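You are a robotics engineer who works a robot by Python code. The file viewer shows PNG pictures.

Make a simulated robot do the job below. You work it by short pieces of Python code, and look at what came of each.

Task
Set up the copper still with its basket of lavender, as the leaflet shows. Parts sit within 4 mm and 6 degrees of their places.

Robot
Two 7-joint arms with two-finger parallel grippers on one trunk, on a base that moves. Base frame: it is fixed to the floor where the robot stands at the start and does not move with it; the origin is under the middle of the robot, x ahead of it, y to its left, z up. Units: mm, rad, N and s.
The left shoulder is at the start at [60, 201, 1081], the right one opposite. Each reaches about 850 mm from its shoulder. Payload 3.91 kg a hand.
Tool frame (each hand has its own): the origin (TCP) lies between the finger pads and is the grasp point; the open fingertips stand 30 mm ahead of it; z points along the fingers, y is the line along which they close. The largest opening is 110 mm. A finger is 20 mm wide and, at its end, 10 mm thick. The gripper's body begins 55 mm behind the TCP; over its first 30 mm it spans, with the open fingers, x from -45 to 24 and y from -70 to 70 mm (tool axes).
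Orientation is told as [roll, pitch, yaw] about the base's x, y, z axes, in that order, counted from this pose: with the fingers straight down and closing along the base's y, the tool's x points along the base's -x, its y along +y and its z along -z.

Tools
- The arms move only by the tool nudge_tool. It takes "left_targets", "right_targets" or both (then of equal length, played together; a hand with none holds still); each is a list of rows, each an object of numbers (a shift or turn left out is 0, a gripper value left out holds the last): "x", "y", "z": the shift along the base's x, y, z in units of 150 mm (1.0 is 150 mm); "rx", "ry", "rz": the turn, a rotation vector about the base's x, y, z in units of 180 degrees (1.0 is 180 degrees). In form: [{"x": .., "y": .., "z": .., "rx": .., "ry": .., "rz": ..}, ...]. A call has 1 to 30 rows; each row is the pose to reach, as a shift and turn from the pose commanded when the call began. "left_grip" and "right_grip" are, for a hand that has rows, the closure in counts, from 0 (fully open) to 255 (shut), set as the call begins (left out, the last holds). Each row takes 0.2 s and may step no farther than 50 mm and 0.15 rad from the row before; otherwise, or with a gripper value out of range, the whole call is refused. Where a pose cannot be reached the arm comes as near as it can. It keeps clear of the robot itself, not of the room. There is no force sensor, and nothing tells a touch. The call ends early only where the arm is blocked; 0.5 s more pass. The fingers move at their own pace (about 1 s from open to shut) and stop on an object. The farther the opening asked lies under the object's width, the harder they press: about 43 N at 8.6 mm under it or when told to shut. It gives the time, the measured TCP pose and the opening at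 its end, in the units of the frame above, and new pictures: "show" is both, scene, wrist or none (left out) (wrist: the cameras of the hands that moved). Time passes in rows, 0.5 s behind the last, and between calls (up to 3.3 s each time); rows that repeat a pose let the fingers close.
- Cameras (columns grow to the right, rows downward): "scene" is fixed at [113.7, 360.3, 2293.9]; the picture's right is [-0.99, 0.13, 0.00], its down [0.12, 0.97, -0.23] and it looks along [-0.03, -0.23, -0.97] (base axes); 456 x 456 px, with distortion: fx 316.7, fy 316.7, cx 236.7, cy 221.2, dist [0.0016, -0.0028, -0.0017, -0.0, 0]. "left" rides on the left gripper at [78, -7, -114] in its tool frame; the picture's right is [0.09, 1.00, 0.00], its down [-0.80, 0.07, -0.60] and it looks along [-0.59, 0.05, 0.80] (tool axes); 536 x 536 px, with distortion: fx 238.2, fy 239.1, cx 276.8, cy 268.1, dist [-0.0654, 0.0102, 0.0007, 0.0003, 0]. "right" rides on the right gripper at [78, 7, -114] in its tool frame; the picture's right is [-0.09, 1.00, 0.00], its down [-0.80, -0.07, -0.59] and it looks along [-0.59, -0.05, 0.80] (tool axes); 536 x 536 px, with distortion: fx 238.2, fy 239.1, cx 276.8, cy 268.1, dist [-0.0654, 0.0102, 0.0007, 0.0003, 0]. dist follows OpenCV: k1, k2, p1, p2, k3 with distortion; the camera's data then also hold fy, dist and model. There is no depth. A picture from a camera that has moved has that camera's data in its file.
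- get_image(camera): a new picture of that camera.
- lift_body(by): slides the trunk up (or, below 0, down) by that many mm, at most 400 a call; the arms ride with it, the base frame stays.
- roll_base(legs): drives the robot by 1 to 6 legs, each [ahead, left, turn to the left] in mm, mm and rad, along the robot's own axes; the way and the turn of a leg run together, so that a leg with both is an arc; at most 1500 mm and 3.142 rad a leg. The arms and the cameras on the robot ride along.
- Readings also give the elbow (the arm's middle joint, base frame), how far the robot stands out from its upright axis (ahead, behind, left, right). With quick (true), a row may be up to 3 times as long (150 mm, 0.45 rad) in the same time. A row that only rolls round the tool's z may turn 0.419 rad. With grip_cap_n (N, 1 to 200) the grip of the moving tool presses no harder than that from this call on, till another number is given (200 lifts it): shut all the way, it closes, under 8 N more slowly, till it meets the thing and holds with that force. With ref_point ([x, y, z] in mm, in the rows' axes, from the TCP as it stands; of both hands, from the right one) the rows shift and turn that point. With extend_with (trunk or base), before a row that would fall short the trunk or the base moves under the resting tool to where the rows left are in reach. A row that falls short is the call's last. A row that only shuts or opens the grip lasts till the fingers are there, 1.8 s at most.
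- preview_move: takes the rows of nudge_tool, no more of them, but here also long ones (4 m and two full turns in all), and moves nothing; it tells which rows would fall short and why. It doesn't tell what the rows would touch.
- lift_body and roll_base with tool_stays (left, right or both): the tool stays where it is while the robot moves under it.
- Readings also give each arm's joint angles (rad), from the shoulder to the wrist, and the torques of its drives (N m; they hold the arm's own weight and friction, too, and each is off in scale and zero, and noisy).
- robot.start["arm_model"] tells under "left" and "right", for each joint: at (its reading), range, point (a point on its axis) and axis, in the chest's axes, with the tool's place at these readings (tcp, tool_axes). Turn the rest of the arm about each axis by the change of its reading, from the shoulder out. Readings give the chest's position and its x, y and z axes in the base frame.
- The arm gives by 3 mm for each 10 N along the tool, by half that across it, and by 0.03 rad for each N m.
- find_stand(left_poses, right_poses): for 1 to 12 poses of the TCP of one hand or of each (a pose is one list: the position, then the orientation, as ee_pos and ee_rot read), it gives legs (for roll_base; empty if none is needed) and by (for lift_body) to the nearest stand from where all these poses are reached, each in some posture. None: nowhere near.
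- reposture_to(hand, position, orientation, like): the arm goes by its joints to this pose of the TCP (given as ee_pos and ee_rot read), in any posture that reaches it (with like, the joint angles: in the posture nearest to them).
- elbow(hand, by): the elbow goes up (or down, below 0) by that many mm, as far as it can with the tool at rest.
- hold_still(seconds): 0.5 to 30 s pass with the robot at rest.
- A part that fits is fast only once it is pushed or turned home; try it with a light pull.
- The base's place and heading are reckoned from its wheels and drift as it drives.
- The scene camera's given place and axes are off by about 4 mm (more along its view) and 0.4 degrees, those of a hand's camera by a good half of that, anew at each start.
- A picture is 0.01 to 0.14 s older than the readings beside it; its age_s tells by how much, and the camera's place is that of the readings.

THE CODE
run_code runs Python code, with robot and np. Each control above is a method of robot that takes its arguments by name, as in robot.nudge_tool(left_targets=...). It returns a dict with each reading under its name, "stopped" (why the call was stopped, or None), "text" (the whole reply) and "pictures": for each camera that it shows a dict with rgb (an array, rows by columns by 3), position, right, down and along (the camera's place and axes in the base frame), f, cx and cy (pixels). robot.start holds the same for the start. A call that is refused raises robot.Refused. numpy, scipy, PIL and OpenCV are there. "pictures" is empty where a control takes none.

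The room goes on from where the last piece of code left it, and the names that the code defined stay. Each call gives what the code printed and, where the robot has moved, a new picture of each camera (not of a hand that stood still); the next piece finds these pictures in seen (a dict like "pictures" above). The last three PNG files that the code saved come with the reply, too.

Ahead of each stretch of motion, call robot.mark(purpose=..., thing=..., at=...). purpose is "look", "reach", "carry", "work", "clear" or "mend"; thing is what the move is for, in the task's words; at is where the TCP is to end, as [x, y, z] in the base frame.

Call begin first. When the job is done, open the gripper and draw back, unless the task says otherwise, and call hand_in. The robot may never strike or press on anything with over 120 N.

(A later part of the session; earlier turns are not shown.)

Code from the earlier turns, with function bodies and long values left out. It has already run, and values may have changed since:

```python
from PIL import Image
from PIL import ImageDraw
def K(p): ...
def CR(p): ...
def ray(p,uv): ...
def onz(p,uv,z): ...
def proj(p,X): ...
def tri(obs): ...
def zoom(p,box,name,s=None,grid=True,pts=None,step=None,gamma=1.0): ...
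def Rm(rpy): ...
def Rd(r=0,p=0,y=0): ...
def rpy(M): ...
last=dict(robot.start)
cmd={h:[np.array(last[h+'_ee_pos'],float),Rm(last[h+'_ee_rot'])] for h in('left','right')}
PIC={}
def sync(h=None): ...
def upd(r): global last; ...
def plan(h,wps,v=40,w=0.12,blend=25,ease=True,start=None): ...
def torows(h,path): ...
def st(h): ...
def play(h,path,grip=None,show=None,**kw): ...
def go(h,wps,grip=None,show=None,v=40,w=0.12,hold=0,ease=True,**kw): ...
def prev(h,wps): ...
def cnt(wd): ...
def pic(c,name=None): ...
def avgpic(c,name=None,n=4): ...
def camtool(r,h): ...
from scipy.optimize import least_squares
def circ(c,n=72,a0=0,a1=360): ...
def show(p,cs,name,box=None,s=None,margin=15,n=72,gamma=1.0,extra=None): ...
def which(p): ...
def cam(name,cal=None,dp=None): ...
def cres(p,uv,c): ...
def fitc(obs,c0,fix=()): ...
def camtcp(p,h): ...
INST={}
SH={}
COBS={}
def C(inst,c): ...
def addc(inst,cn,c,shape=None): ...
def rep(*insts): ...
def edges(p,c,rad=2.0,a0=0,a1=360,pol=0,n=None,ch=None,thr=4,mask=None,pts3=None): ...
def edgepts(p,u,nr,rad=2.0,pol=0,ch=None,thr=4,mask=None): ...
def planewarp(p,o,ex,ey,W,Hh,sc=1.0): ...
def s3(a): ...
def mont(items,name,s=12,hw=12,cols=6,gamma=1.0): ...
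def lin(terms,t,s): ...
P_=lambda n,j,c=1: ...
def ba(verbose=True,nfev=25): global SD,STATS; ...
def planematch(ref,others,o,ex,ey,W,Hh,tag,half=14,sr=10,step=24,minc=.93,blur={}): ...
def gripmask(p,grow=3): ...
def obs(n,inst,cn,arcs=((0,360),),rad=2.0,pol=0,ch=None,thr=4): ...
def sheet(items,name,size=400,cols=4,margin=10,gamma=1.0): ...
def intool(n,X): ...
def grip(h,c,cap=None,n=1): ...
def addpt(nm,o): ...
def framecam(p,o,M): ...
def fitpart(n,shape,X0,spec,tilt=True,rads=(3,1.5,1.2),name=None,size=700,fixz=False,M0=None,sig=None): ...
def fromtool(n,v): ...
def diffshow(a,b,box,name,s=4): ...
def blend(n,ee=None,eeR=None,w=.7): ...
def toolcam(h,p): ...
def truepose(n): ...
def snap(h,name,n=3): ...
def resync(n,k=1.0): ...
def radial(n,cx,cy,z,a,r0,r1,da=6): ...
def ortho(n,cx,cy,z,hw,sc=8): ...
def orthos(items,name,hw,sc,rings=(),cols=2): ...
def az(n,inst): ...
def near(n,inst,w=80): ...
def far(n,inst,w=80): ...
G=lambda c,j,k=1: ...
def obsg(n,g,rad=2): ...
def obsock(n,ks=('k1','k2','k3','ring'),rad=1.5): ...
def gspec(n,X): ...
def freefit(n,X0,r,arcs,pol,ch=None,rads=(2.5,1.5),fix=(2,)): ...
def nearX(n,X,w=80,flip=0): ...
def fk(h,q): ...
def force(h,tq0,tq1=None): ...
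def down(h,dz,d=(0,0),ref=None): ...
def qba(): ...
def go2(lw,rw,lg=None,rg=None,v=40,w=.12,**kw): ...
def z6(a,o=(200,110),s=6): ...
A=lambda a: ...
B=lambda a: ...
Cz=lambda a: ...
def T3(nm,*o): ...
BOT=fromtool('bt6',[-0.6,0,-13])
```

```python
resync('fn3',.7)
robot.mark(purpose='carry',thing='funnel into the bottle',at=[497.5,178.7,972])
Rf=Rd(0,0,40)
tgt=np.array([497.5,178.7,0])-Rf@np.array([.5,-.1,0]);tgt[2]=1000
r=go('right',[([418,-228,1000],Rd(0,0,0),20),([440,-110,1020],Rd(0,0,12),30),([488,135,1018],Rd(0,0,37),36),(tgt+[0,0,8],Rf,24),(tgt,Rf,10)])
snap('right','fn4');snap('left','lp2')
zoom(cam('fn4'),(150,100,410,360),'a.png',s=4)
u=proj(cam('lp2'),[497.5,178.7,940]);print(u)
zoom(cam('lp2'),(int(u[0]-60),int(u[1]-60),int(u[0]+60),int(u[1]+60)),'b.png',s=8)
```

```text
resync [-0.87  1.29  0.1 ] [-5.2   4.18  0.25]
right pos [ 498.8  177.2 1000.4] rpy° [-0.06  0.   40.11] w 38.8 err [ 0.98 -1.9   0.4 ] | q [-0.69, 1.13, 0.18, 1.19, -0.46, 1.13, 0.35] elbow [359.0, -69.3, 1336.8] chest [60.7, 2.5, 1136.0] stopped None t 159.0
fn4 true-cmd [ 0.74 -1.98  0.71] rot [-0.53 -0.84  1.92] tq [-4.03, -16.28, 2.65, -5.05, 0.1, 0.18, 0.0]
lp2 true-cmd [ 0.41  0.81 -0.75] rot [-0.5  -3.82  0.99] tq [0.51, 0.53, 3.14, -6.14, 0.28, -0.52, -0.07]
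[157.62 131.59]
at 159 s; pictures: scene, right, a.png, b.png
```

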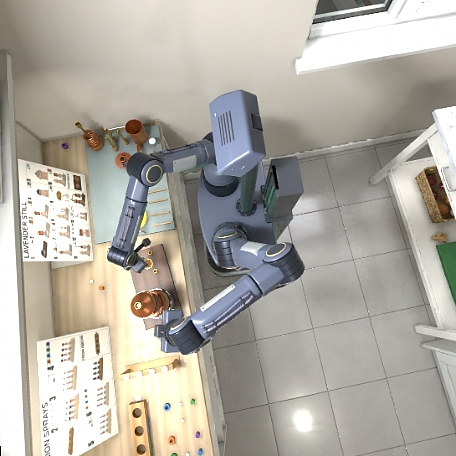

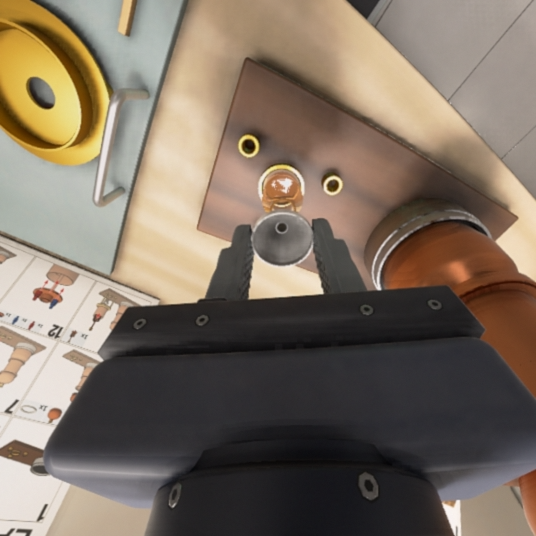

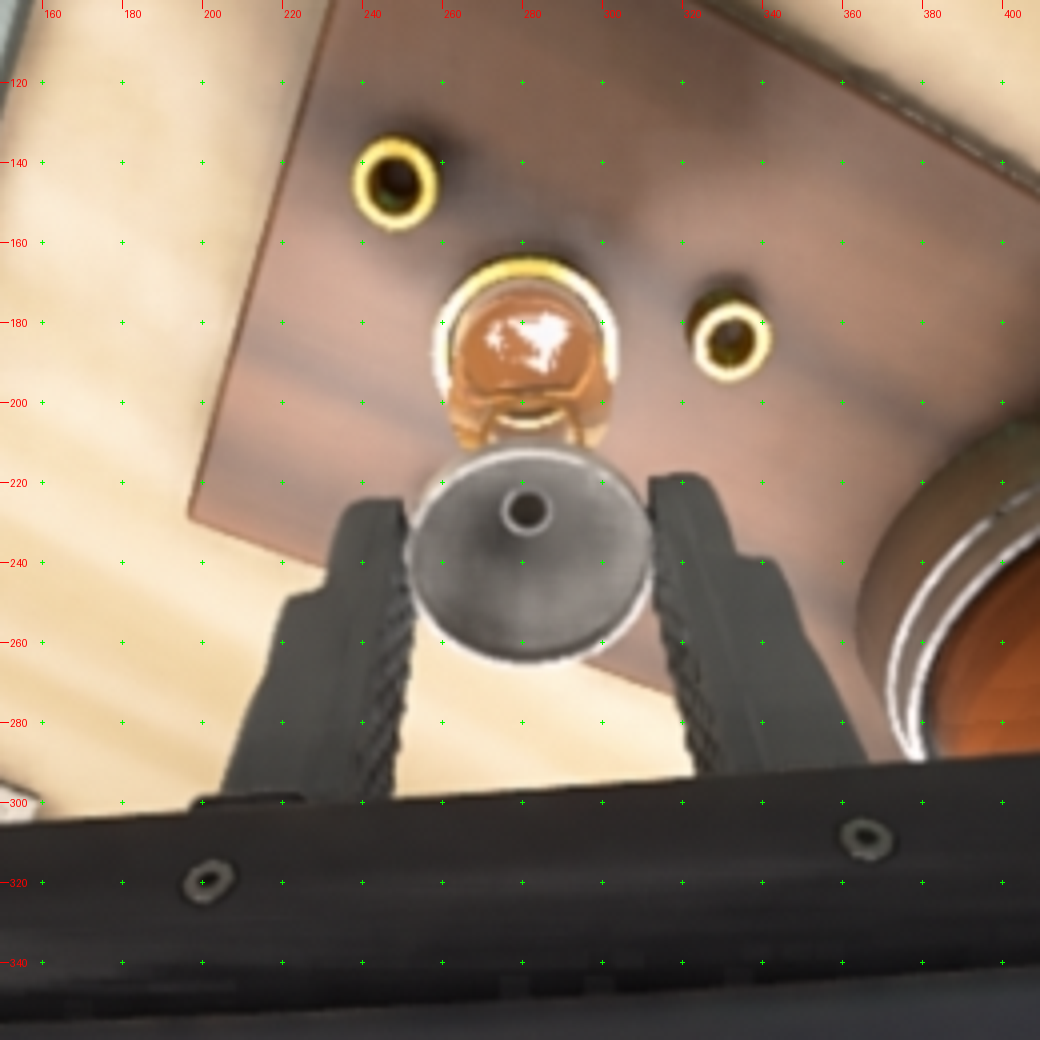

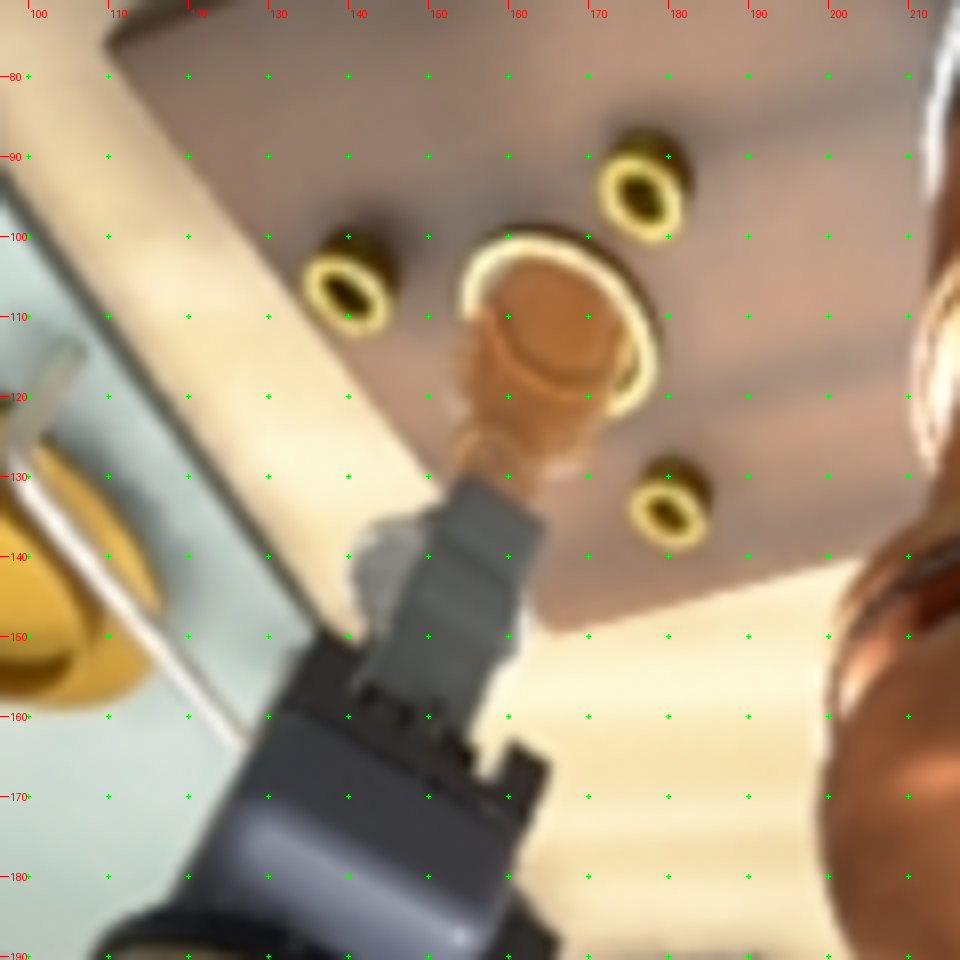

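```python
obsock('fn4',('k1','k2'));obs('fn4','ring','out',arcs=near('fn4','ring',90),pol=-1,rad=1.5,ch=(.5,.5,0));qba()
t,M=truepose('fn4');print(t,t-cmd['right'][0])
X,M=fitpart('fn4','fun',fromtool('fn4',[0.5,0,18.3]),{'in':(1,((0,360),),None)},tilt=False,name='a.png',rads=(1.5,1.2))
print(fromtool('fn4',[.5,-.1,18.3]),fromtool('fn4',[.5,-.1,58]),BOT)
show('fn4',[np.r_[BOT,10.2],C('k1','out'),C('k2','out'),C('ring','out')],'b.png')
```

```text
[ 498.91  177.61 1000.3 ] [ 1.09 -1.49  0.3 ]
fn4 fun world [497.97 176.78 983.02] tool [ 1.26 -0.02 17.27] axis [  -0.    0. 1000.] med 0.04 {'in': 38}
[498.61 177.21 982.  ] [498.65 177.21 942.3 ] [497.48 178.74 932.35]
at 159 s; pictures: a.png, b.png
```

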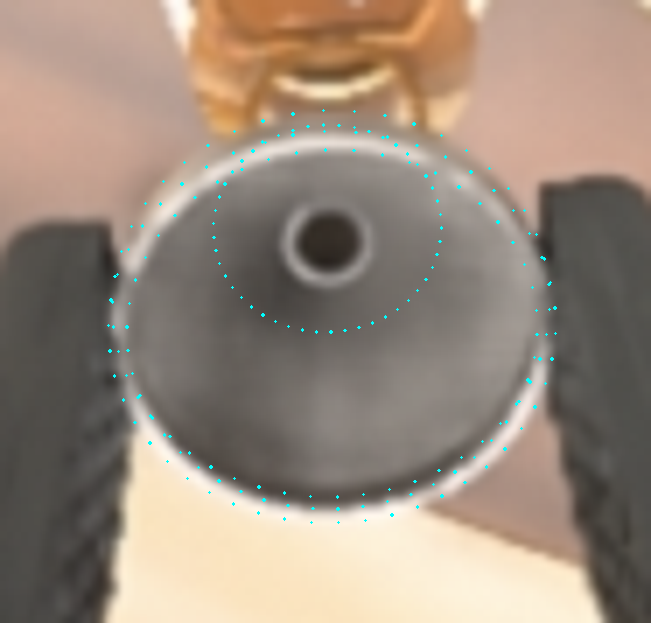

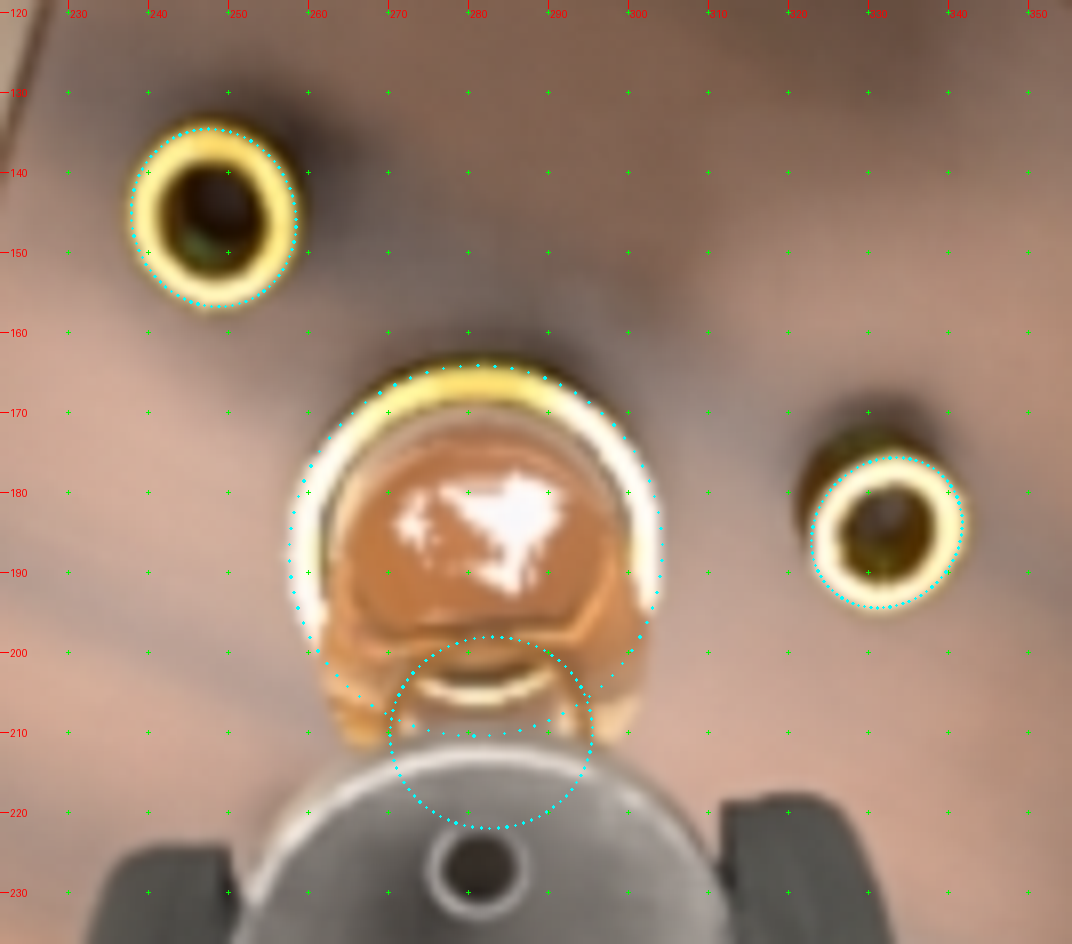

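```python
tq0=last['right_joint torques']
p0=cmd['right'][0].copy()
r=go('right',[(p0+[-1.0,1.4,-6],None,6),(p0+[-1.0,1.4,-25],None,7)],ease=False)
force('right',tq0)
snap('right','fn5');obsock('fn5',('k1','k2'));qba()
X,M=fitpart('fn5','fun',fromtool('fn5',[0.5,0,18.3]),{'in':(1,((0,360),),None)},tilt=False,name='a.png',rads=(1.5,1.2))
print(fromtool('fn5',[.5,-.1,18.3]))
snap('left','lp3');zoom(cam('lp3'),(100,70,220,190),'b.png',s=8)
```

```text
right pos [498.5 179.1 975. ] rpy° [-0.06  0.   40.11] w 38.8 err [ 1.68 -1.4   0.  ] | q [-0.68, 1.17, 0.17, 1.21, -0.47, 1.08, 0.36] elbow [362.2, -62.1, 1328.0] chest [60.7, 2.5, 1136.0] stopped None t 160.3
force on tool ~ [-0.3 -0.2  0.6] moment [0.02 0.14 0.06]
fn5 true-cmd [ 1.25 -2.    0.12] rot [-1.3  -0.52  1.83] tq [-4.09, -16.2, 2.3, -5.07, -0.01, 0.07, 0.06]
fn5 fun world [496.66 177.47 958.08] tool [ 1.19 -0.02 17.43] axis [   0.    0. 1000.] med 0.04 {'in': 38}
[497.24 177.85 957.21]
lp3 true-cmd [ 0.42  0.8  -0.75] rot [-0.47 -3.83  0.96] tq [0.18, 0.18, 2.97, -6.39, 0.27, -0.47, -0.12]
at 160 s; pictures: scene, right, a.png, b.png
```

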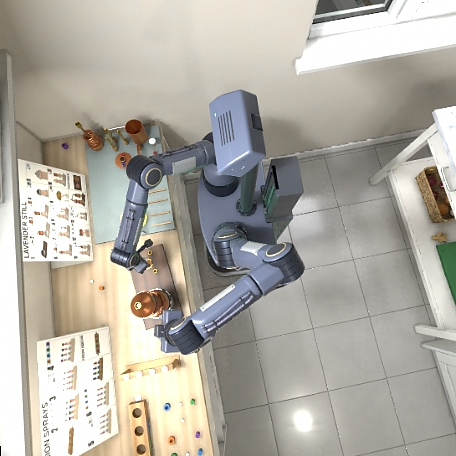

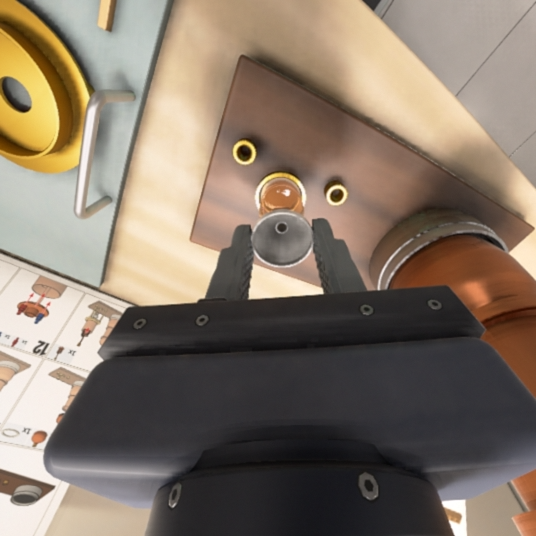

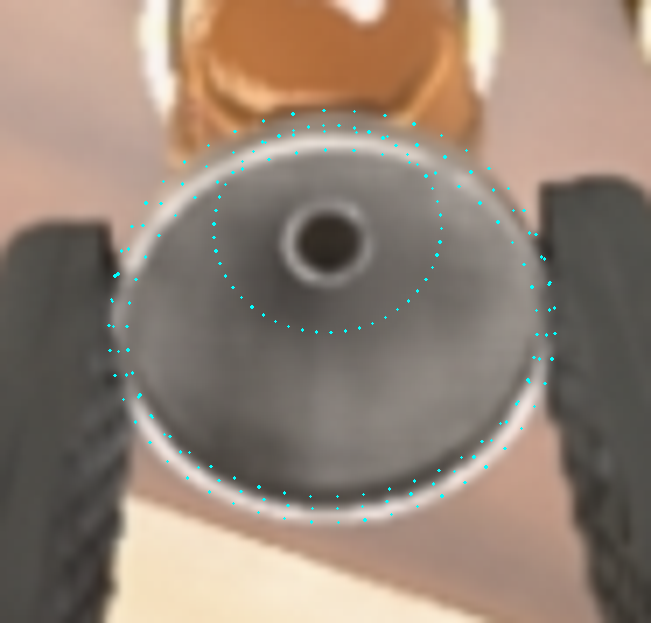

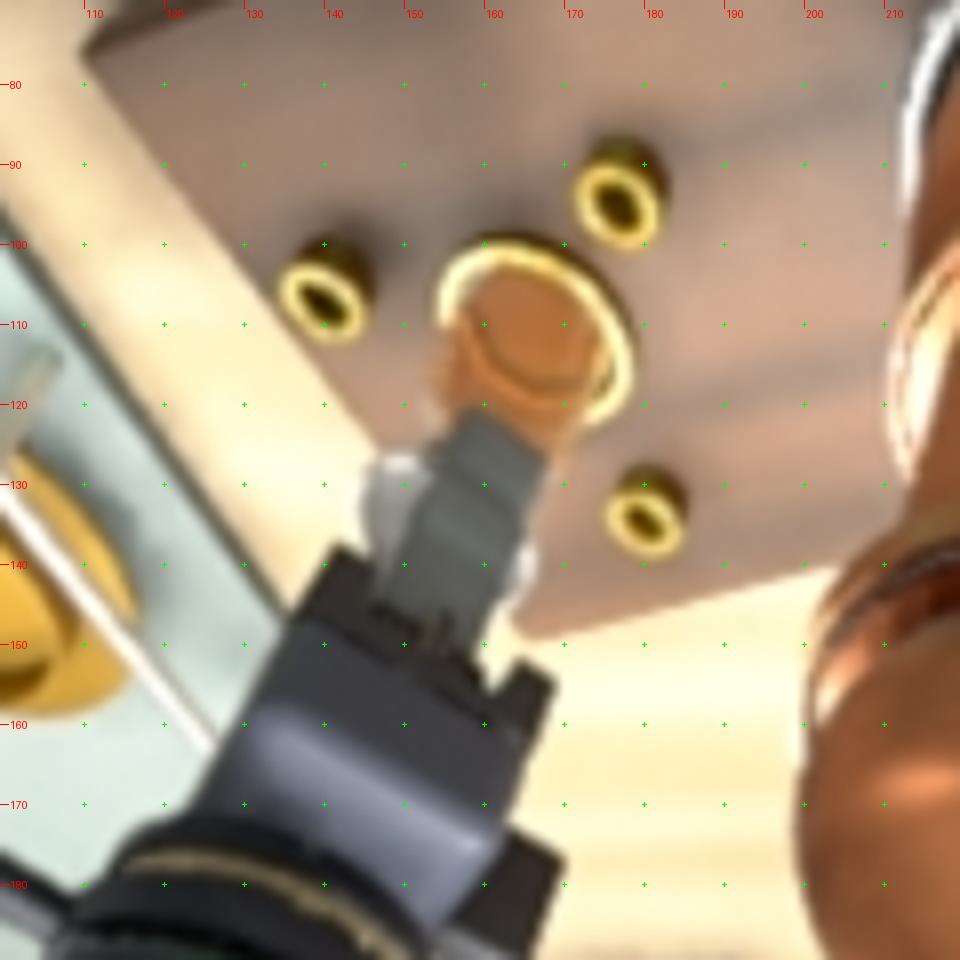

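```python
f=down('right',5,(0.1,0.5),ref=tq0)
snap('right','fn6');obsock('fn6',('k1','k2'));qba()
X,M=fitpart('fn6','fun',fromtool('fn6',[0.5,0,18.3]),{'in':(1,((0,360),),None)},tilt=False,name='a.png',rads=(1.5,1.2))
print(fromtool('fn6',[.5,-.1,18.3]))
```

```text
right pos [499.1 178.4 973.3] rpy° [-0.06 -0.11 40.11] w 38.8 err [ 2.18 -2.6   3.3 ] | q [-0.68, 1.17, 0.17, 1.2, -0.47, 1.07, 0.36] elbow [359.3, -59.6, 1324.9] chest [60.4, 2.3, 1136.2] stopped None t 160.7
moved -1.7
force on tool ~ [0.4 0.5 6.1] moment [-0.22  0.3   0.04]
fn6 true-cmd [ 1.39 -2.84  3.88] rot [ 0.16 -2.15  2.1 ] tq [-3.4, -13.71, 1.74, -3.49, 0.01, -0.05, 0.04]
fn6 fun world [496.87 178.03 956.05] tool [ 1.06  0.01 17.63] axis [   0.    0. 1000.] med 0.04 {'in': 38}
[497.37 178.31 955.38]
at 161 s; pictures: scene, a.png
```

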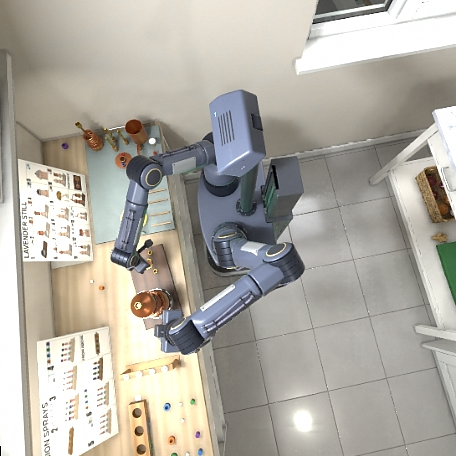

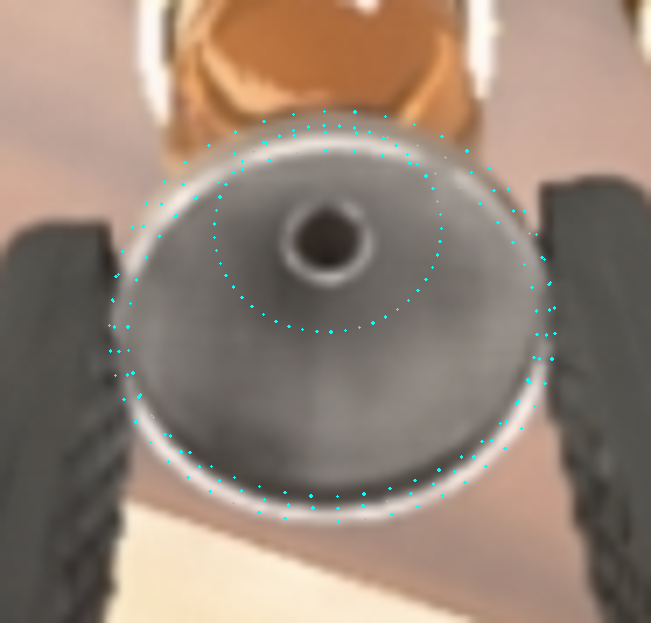

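```python
robot.mark(purpose='clear',thing='funnel',at=[497,170,1030])
grip('right',cnt(56))
Ra=Rd(0,-18,-20)
p0=cmd['right'][0].copy()
prev('right',[(p0+[0,0,55],None),([540,-100,1060],Rd(0,-10,5)),([612,-397,1040],Ra),([612,-397,970],Ra)])
r=go('right',[(p0+[0,0,45],None,20),(p0+[0,-15,62],None,25)])
snap('right','fn7');obsock('fn7',('k1','k2'));qba()
X,M=fitpart('fn7','fun',[497.4,178.4,955.4],{'in':(1,((0,360),),None)},tilt=True,name='a.png',rads=(2.5,1.2),fixz=True)
```

```text
right pos [497.4 179.4 970.5] rpy° [-0.06 -0.11 40.11] w 56.1 err [ 0.48 -1.6   0.5 ] | q [-0.68, 1.18, 0.17, 1.21, -0.47, 1.07, 0.36] elbow [361.6, -60.4, 1326.6] chest [60.7, 2.5, 1136.0] stopped None t 161.7
every row is in reach
right pos [ 499.1  164.7 1031.6] rpy° [ 0.   -0.06 40.16] w 56.1 err [ 2.18 -1.3  -0.4 ] | q [-0.68, 1.06, 0.19, 1.22, -0.44, 1.18, 0.33] elbow [347.3, -81.9, 1356.5] chest [60.7, 2.4, 1136.0] stopped None t 163.2
fn7 true-cmd [ 1.76 -1.23 -0.05] rot [ 0.23 -1.41  2.97] tq [-4.7, -15.06, 2.51, -5.81, 0.07, 0.23, 0.05]
fn7 fun world [497.25 178.25 955.4 ] tool [-8.04 11.03 76.22] axis [ 15.2   -4.93 999.87] med 0.09 {'in': 41}
at 163 s; pictures: scene, right, a.png
```

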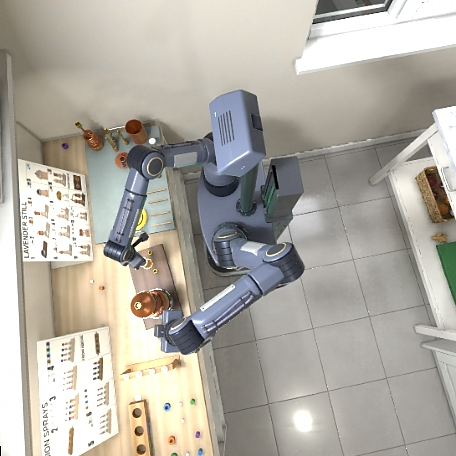

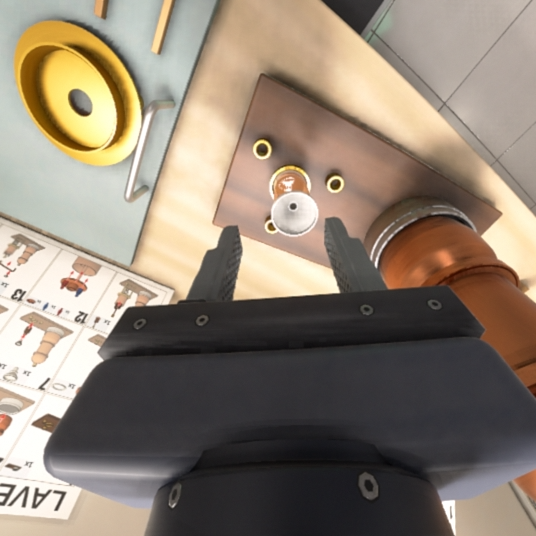

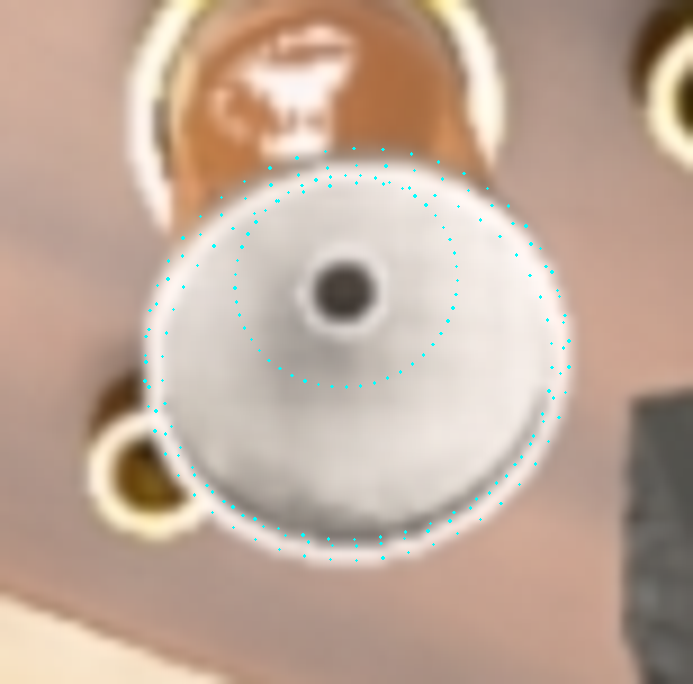

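```python
robot.mark(purpose='reach',thing='first brass rod',at=[612,-397,970])
r=go('right',[([545,-80,1065],Rd(0,-9,10)),([600,-370,1060],Ra),([607,-394,1035],Ra,20)],grip=cnt(34))
snap('right','ra1')
zoom(cam('ra1'),(130,120,400,330),'a.png',s=4)
```

```text
right pos [ 606.9 -397.2 1033.5] rpy° [ -0.06 -17.82 -19.77] w 33.7 err [-0.1 -3.2 -1.5] | q [0.17, 0.53, -0.18, 1.52, -0.36, 0.69, 0.22] elbow [286.9, -326.6, 1400.6] chest [60.3, 1.3, 1135.9] stopped None t 167.5
ra1 true-cmd [-0.7  -3.03 -1.26] rot [0.13 3.34 4.36] tq [-4.5, -12.35, 1.41, -5.47, -0.07, -0.16, 0.06]
at 168 s; pictures: scene, right, a.png
```

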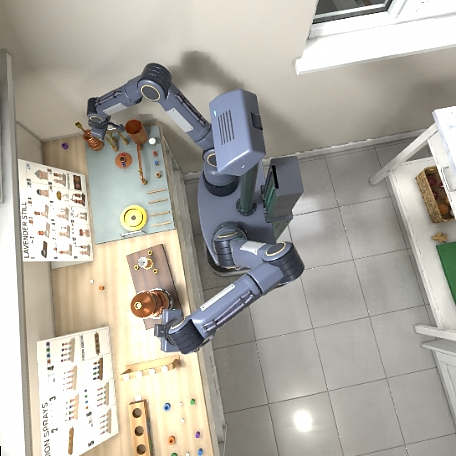

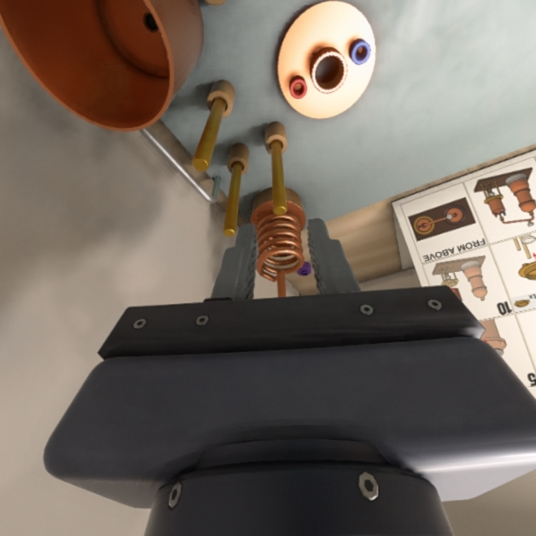

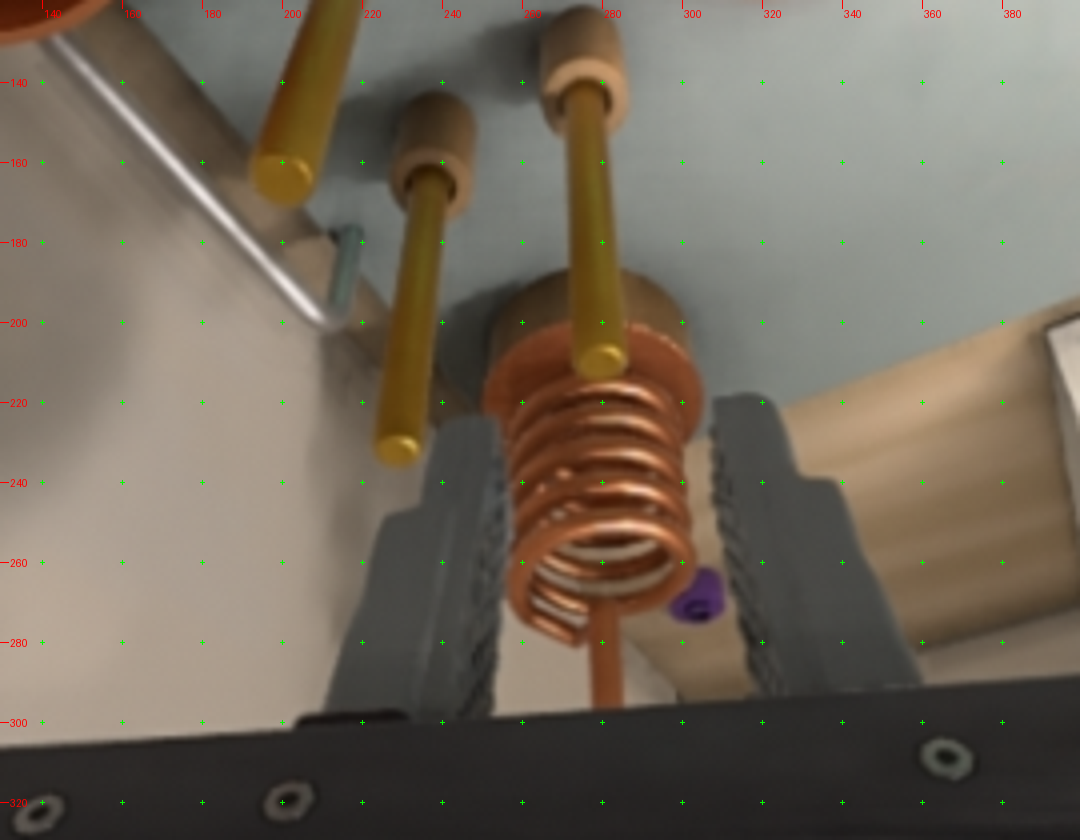

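```python
rep('lid','pB','pR','shell','plate')
print([k for k in COBS if k[1] in('lid','pB','pR','shell','plate')])
zoom(cam('ra1'),(180,70,310,250),'a.png',s=6,gamma=.8)
```

```text
lid xy [ 578.12 -335.42] sd [0.39 0.42] {'out': (869.1, 41.0), 'hub': (885.5, 15.5), 'hin': (885.1, 11.3)}
pB xy [ 576.57 -308.27] sd [0.39 0.41] {'out': (881.1, 7.0), 'in': (881.1, 4.6)}
pR xy [ 579.78 -362.33] sd [0.4  0.45] {'out': (881.0, 7.0), 'in': (881.0, 4.6)}
shell xy [ 489.81 -445.62] sd [0. 0.] {'top': (966.9, 39.1)}
plate xy [547.08 -41.74] sd [0.37 0.36] {'out': (871.3, 60.5), 'hole': (871.2, 11.7)}
[('pot1', 'plate', 'out'), ('l0', 'plate', 'out'), ('r1', 'plate', 'out'), ('s0', 'plate', 'out'), ('pot1', 'plate', 'hole'), ('l0', 'plate', 'hole'), ('s0', 'plate', 'hole'), ('pot2', 'plate', 'out'), ('pot2', 'plate', 'hole'), ('bas1', 'plate', 'out'), ('sv3', 'plate', 'out'), ('r3', 'plate', 'out'), ('dm1', 'lid', 'out'), ('dm1', 'lid', 'hin'), ('dm2', 'lid', 'out'), ('dm2', 'lid', 'hin'), ('dm4', 'lid', 'out'), ('dm4', 'lid', 'hin'), ('bt1', 'lid', 'out'), ('bt1', 'lid', 'hin'), ('r3', 'lid', 'out'), ('r3', 'lid', 'hin'), ('col1', 'lid', 'out'), ('col1', 'lid', 'hin'), ('col2', 'lid', 'out'), ('col2', 'lid', 'hin'), ('r1', 'lid', 'out'), ('r1', 'lid', 'hin'), ('dm1', 'pB', 'in'), ('dm1', 'pR', 'in'), ('dm2', 'pB', 'in'), ('dm2', 'pR', 'in'), ('dm4', 'pB', 'in'), ('dm4', 'pR', 'in'), ('bt1', 'pB', 'in'), ('bt1', 'pR', 'in'), ('col2', 'pB', 'in'), ('r3', 'pB', 'in'), ('r3', 'pR', 'in')]
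at 168 s; pictures: a.png
```

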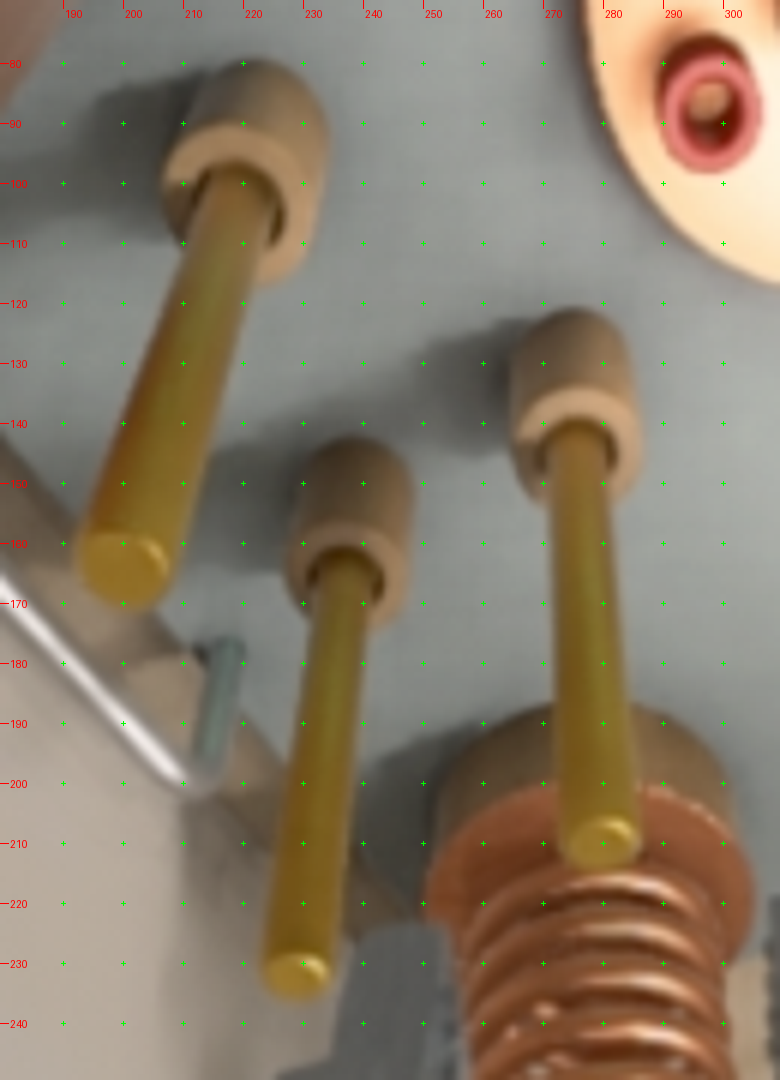

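```python
obs('ra1','lid','out',pol=-1,rad=2.5);obs('ra1','lid','hin',pol=1,rad=2.5);obs('ra1','pB','in',pol=1,rad=2);obs('ra1','pR','in',pol=1,rad=2);qba()
YEL=(.5,.5,-1)
def gmask(n):
    if not PIC[n].get('hand'): return None
    if 'gm' not in PIC[n]: PIC[n]['gm']=gripmask(PIC[n])
    gm=PIC[n]['gm'];return lambda q: not gm[int(round(q[1])),int(round(q[0]))]
def cylsil(p,P0,P1,r,m=None):
    P0=np.array(P0,float);P1=np.array(P1,float);a=(P1-P0)/np.linalg.norm(P1-P0)
    if m is None: m=int(np.clip(np.linalg.norm(proj(p,P0)-proj(p,P1))/2.5,5,40))
    v=p['position']-P0;v=v-a*(v@a);D=np.linalg.norm(v);v/=D;s=np.cross(a,v);c=r/D
    X=P0+np.linspace(0,1,m)[:,None]*(P1-P0)
    return [(X+r*(c*v+sg*np.sqrt(1-c*c)*s),X) for sg in(1,-1)]
def cyledges(n,P0,P1,r,rad=2,ch=YEL,pol=-1,thr=4,sides=(0,1),usemask=True):
    p=cam(n);out=[]
    for i,(S_,X) in enumerate(cylsil(p,P0,P1,r)):
        if i not in sides: continue
        u=proj(p,S_);t=np.gradient(u,axis=0);nr=np.c_[t[:,1],-t[:,0]];nr/=np.linalg.norm(nr,axis=1)[:,None]
        nr*=np.sign(((u-proj(p,X))*nr).sum(1))[:,None]
        out.append(edgepts(p,u,nr,rad,pol,ch,thr,gmask(n) if usemask else None))
    return np.vstack(out)
def cylres(p,U,P0,a,r):
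    d=ray(p,U);d=d/np.linalg.norm(d,axis=1)[:,None];w=P0-p['position'];nn=np.cross(d,a);L_=np.linalg.norm(nn,axis=1)
    dist=np.abs(nn@w)/L_;t=np.einsum('ij,ij->i',np.cross(w,a)[None]*np.ones((len(d),1)),nn)/L_**2
    return (dist-r)/np.abs(t)*p['f']
def fitcyl(ob,xy,r,zref,tilt=False,rads=(3,1.5),fixr=False,ch=YEL,pol=-1,a0=(0,0),prior=None,quiet=False):
    """ob: [(pic,z0,z1)] ; near-vertical cylinder"""
    x=np.array([xy[0],xy[1],a0[0],a0[1],r],float)
    def ax(x): a=np.array([x[2]/100,x[3]/100,1]);return np.array([x[0],x[1],zref]),a
    for rad in rads:
        P,a=ax(x);E=[(cam(o[0]),cyledges(o[0],P+a*(o[1]-zref),P+a*(o[2]-zref),x[4],rad,ch,pol,**(o[3] if len(o)>3 else {}))) for o in ob]
        def f(y):
            P,a=ax(y);a=a/np.linalg.norm(a)
            return np.concatenate([cylres(p,U,P,a,y[4]+y[5+i]*np.linalg.norm(P-p['position'])/p['f'])*min(1,(20/max(len(U),1))**.5) for i,(p,U) in enumerate(E) if len(U)]+[(y[2:4]-a0)*(.05 if tilt else 100),[(y[4]-r)*(100 if fixr else .01)],y[5:]*1.0,(y[:2]-xy)*(prior or .001)])
        s=least_squares(f,np.r_[x,np.zeros(len(E))],loss='cauchy',f_scale=.4);x=s.x[:5]
    sd=np.sqrt(np.diag(np.linalg.pinv(s.jac.T@s.jac)))*.3
    if not quiet: print('cyl xy',x[:2],'tilt/100',x[2:4],'r',round(x[4],2),'sd',sd[:5],'n',[len(U) for p,U in E],'med',round(float(np.median(np.abs(s.fun))),2))
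    global LASTE;LASTE=E
    return x
def cylsheet(ob,x,zref,name,size=380,cols=4,gamma=.8):
    tiles=[]
    for o,(p,U) in zip(ob,LASTE):
        P=np.array([x[0],x[1],zref]);a=np.array([x[2]/100,x[3]/100,1])
        u=np.vstack([proj(p,S_) for S_,X in cylsil(p,P+a*(o[1]-zref),P+a*(o[2]-zref),x[4],12)])
        lo=u.min(0)-18;hi=u.max(0)+18;w=int((hi-lo).max());x0,y0=((lo+hi)/2-w/2).astype(int);s=size/w
        t=Image.fromarray((255*(p['rgb']/255.)**gamma).astype(np.uint8)).crop((x0,y0,x0+w,y0+w)).resize((size,size),Image.BICUBIC);d=ImageDraw.Draw(t)
        for X,Y in (U-[x0,y0]+.5)*s: d.ellipse([X-1,Y-1,X+1,Y+1],fill=(255,0,255))
        for X,Y in (u-[x0,y0]+.5)*s: d.ellipse([X-1,Y-1,X+1,Y+1],fill=(0,255,255))
        d.text((3,3),'%s o=(%d,%d) s=%.2f'%(o[0],x0,y0,s),fill=(255,0,0));tiles.append(t)
    o=Image.new('RGB',(size*min(cols,len(tiles)),size*((len(tiles)-1)//cols+1)))
    for i,t in enumerate(tiles): o.paste(t,(i%cols*size,i//cols*size))
    o.save(name)
def vis(X,names=None):
    out=[]
    for n in names or PIC:
        if not PIC[n].get('hand') or n.startswith('tool'): continue
        p=cam(n);c=(np.array(X)-p['position'])@CR(p).T
        if c[2]<20 or np.abs(c[:2]/c[2]).max()>1.3: continue
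        u=proj(p,X)
        if u.min()>4 and u.max()<531 and gmask(n)(u):
            d=p['position']-X;out.append((n,int(np.linalg.norm(c)),int(np.degrees(np.arctan2(d[1],d[0]))),int(np.degrees(np.arcsin(d[2]/np.linalg.norm(d))))))
    return sorted(out,key=lambda t:t[1])
for X in ([612,-397,940],[615,-443.6,940],[559.5,-424.5,940]): print(vis(np.array(X,float))[:14])
```

```text
[('bt4', 140, 75, 42), ('bt1', 190, 76, 56), ('ra1', 211, 159, 57), ('dm2', 247, 96, 21), ('dm3', 247, 96, 21), ('dm4', 251, 96, 23), ('dm1', 280, 98, 29), ('col2', 351, 92, 20), ('col1', 387, 93, 31), ('l0', 586, 127, 29)]
[('bt1', 218, 81, 46), ('ra1', 226, 141, 52), ('dm2', 291, 95, 18), ('dm3', 291, 95, 18), ('dm4', 295, 95, 19), ('dm1', 321, 98, 25), ('col2', 395, 92, 18), ('col1', 427, 93, 28), ('l0', 621, 124, 27)]
[('ra1', 198, 128, 64), ('dm1', 302, 86, 27), ('r2', 384, 164, 52), ('r3', 384, 164, 52), ('col1', 411, 84, 29), ('pot1', 516, 83, 24)]
at 168 s; pictures: none, as the robot has not moved
```

```python
ob=[(n,900,965) for n in('ra1','bt1','bt4','dm4')]
xa=fitcyl(ob,(612,-397.2),5,940,tilt=True);xa0=fitcyl(ob,(612,-397.2),5,940);cylsheet(ob,xa0,940,'a.png')
ob=[(n,900,965) for n in('ra1','bt1','dm4','dm1')]
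xb=fitcyl(ob,(614.9,-443.6),5,940,tilt=True);xb0=fitcyl(ob,(614.9,-443.6),5,940);cylsheet(ob,xb0,940,'b.png')
ob=[(n,900,965) for n in('ra1','dm1','r3','col1')]
xc=fitcyl(ob,(559.5,-424.5),5,940,tilt=True);xc0=fitcyl(ob,(559.5,-424.5),5,940);cylsheet(ob,xc0,940,'c.png')
p=cam('ra1')
def zon(p,uv,xy):
    d=ray(p,np.array(uv,float))[0];o=p['position'];t=((np.array(xy)-o[:2])@d[:2])/(d[:2]@d[:2]);X=o+t*d;return X
for u,x in (((279.3,209.8),xa0),((228.7,232),xb0),((200.2,164.7),xc0)): print(zon(p,u,x[:2]))
```

```text
cyl xy [ 611.97 -398.61] tilt/100 [-0.34 -0.49] r 4.48 sd [0.05 0.08 0.27 0.49 0.13] n [30, 45, 39, 40] med 0.08
cyl xy [ 612.01 -398.6 ] tilt/100 [-0. -0.] r 4.48 sd [0.04 0.08 0.   0.   0.13] n [34, 45, 40, 39] med 0.09
cyl xy [ 614.97 -443.59] tilt/100 [-0.61  0.16] r 4.55 sd [0.07 0.12 0.27 0.7  0.19] n [33, 56, 26, 22] med 0.1
cyl xy [ 614.99 -443.59] tilt/100 [-0. -0.] r 4.55 sd [0.07 0.11 0.   0.   0.19] n [33, 56, 26, 22] med 0.1
cyl xy [ 558.56 -426.39] tilt/100 [ 0.12 -1.26] r 4.62 sd [0.08 0.17 0.36 0.76 0.23] n [21, 44, 17, 40] med 0.06
cyl xy [ 558.54 -426.66] tilt/100 [ 0. -0.] r 4.53 sd [0.07 0.12 0.   0.   0.2 ] n [28, 43, 14, 38] med 0.06
[ 611.95 -398.77  985.14]
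[ 614.85 -443.76  984.99]
[ 558.61 -426.6   986.27]
at 168 s; pictures: a.png, b.png, c.png
```

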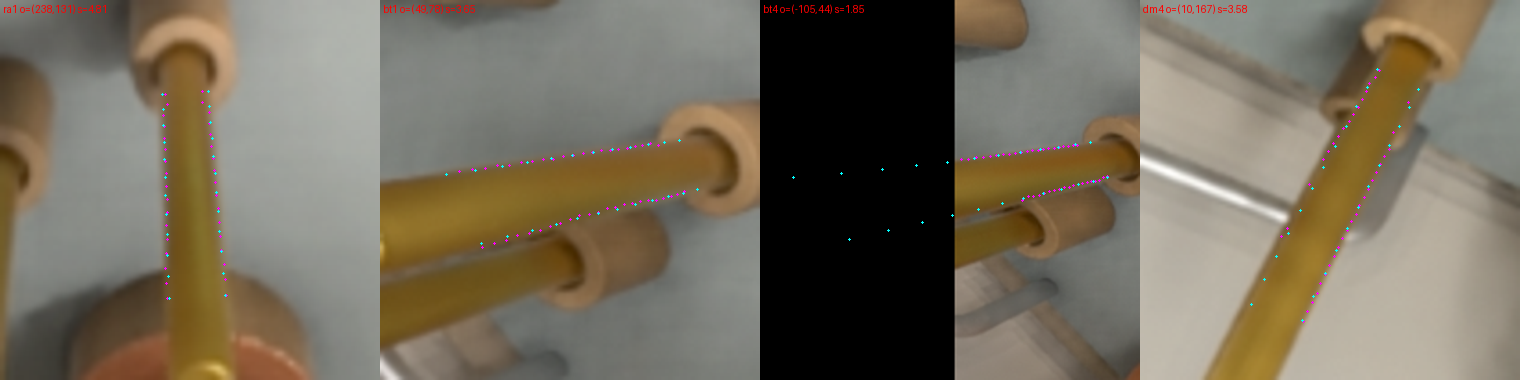

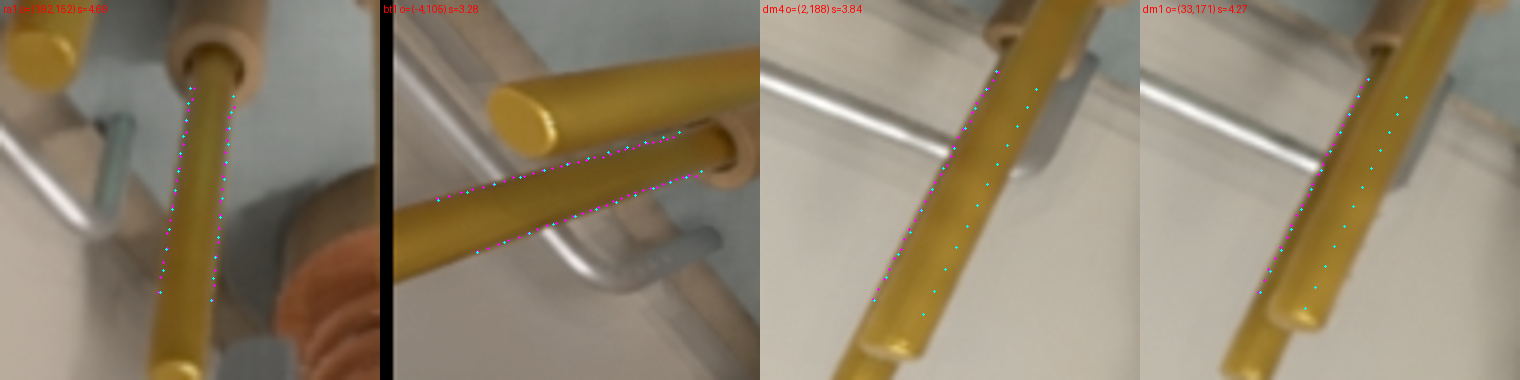

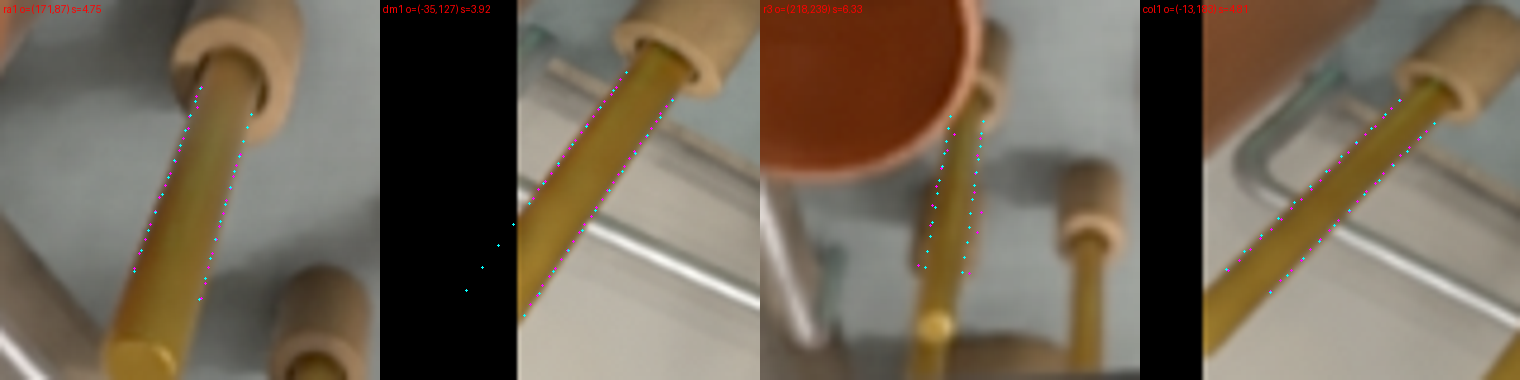

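```python
RODS={'A':xa0[:2].copy(),'B':xb0[:2].copy(),'C':xc0[:2].copy()}
for k in 'ABC': addc('h'+k,'in',[*RODS[k],891.5,6.5],'hold');addc('h'+k,'out',[*RODS[k],891.5,11],'hold')
def obshold(n,ks):
    for k in ks:
        obs(n,'h'+k,'in',arcs=near(n,'h'+k,100),pol=1,rad=1.8);obs(n,'h'+k,'out',arcs=near(n,'h'+k,60),pol=-1,rad=1.8)
obshold('ra1','ABC');obshold('bt1','AB');obshold('bt4','A');obshold('dm1','AC');qba();rep('hA','hB','hC')
sheet([('ra1','hA'),('ra1','hB'),('ra1','hC'),('bt1','hA'),('bt1','hB'),('bt4','hA'),('dm1','hA'),('dm1','hC')],'b.png',size=300)
resync('ra1',.8)
r=go('right',[([612,-398.6,1005],Ra,20),([612,-398.6,970],Ra,14)])
snap('right','ra2')
zoom(cam('ra2'),(180,70,380,310),'a.png',s=4,gamma=.8)
```

```text
hA xy [ 612.11 -398.63] sd [0.4  0.45] {'in': (891.3, 6.5), 'out': (890.0, 10.2)}
hB xy [ 614.95 -443.75] sd [0.43 0.54] {'in': (891.0, 6.5), 'out': (889.7, 10.2)}
hC xy [ 558.75 -426.85] sd [0.39 0.51] {'in': (891.2, 6.5), 'out': (889.9, 10.2)}
resync [-0.36 -1.86 -0.77] [1.4 2.8 4.2]
right pos [ 613.7 -398.3  970.6] rpy° [ -0.06 -17.82 -19.77] w 33.7 err [1.7 0.3 0.6] | q [0.2, 0.66, -0.2, 1.54, -0.37, 0.54, 0.23] elbow [322.4, -331.3, 1376.5] chest [60.3, 1.3, 1135.9] stopped None t 169.2
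ra2 true-cmd [1.15 0.67 0.66] rot [0.08 3.37 4.82] tq [-4.57, -13.33, 1.74, -5.25, 0.09, -0.09, -0.01]
at 169 s; pictures: scene, right, b.png, a.png
```

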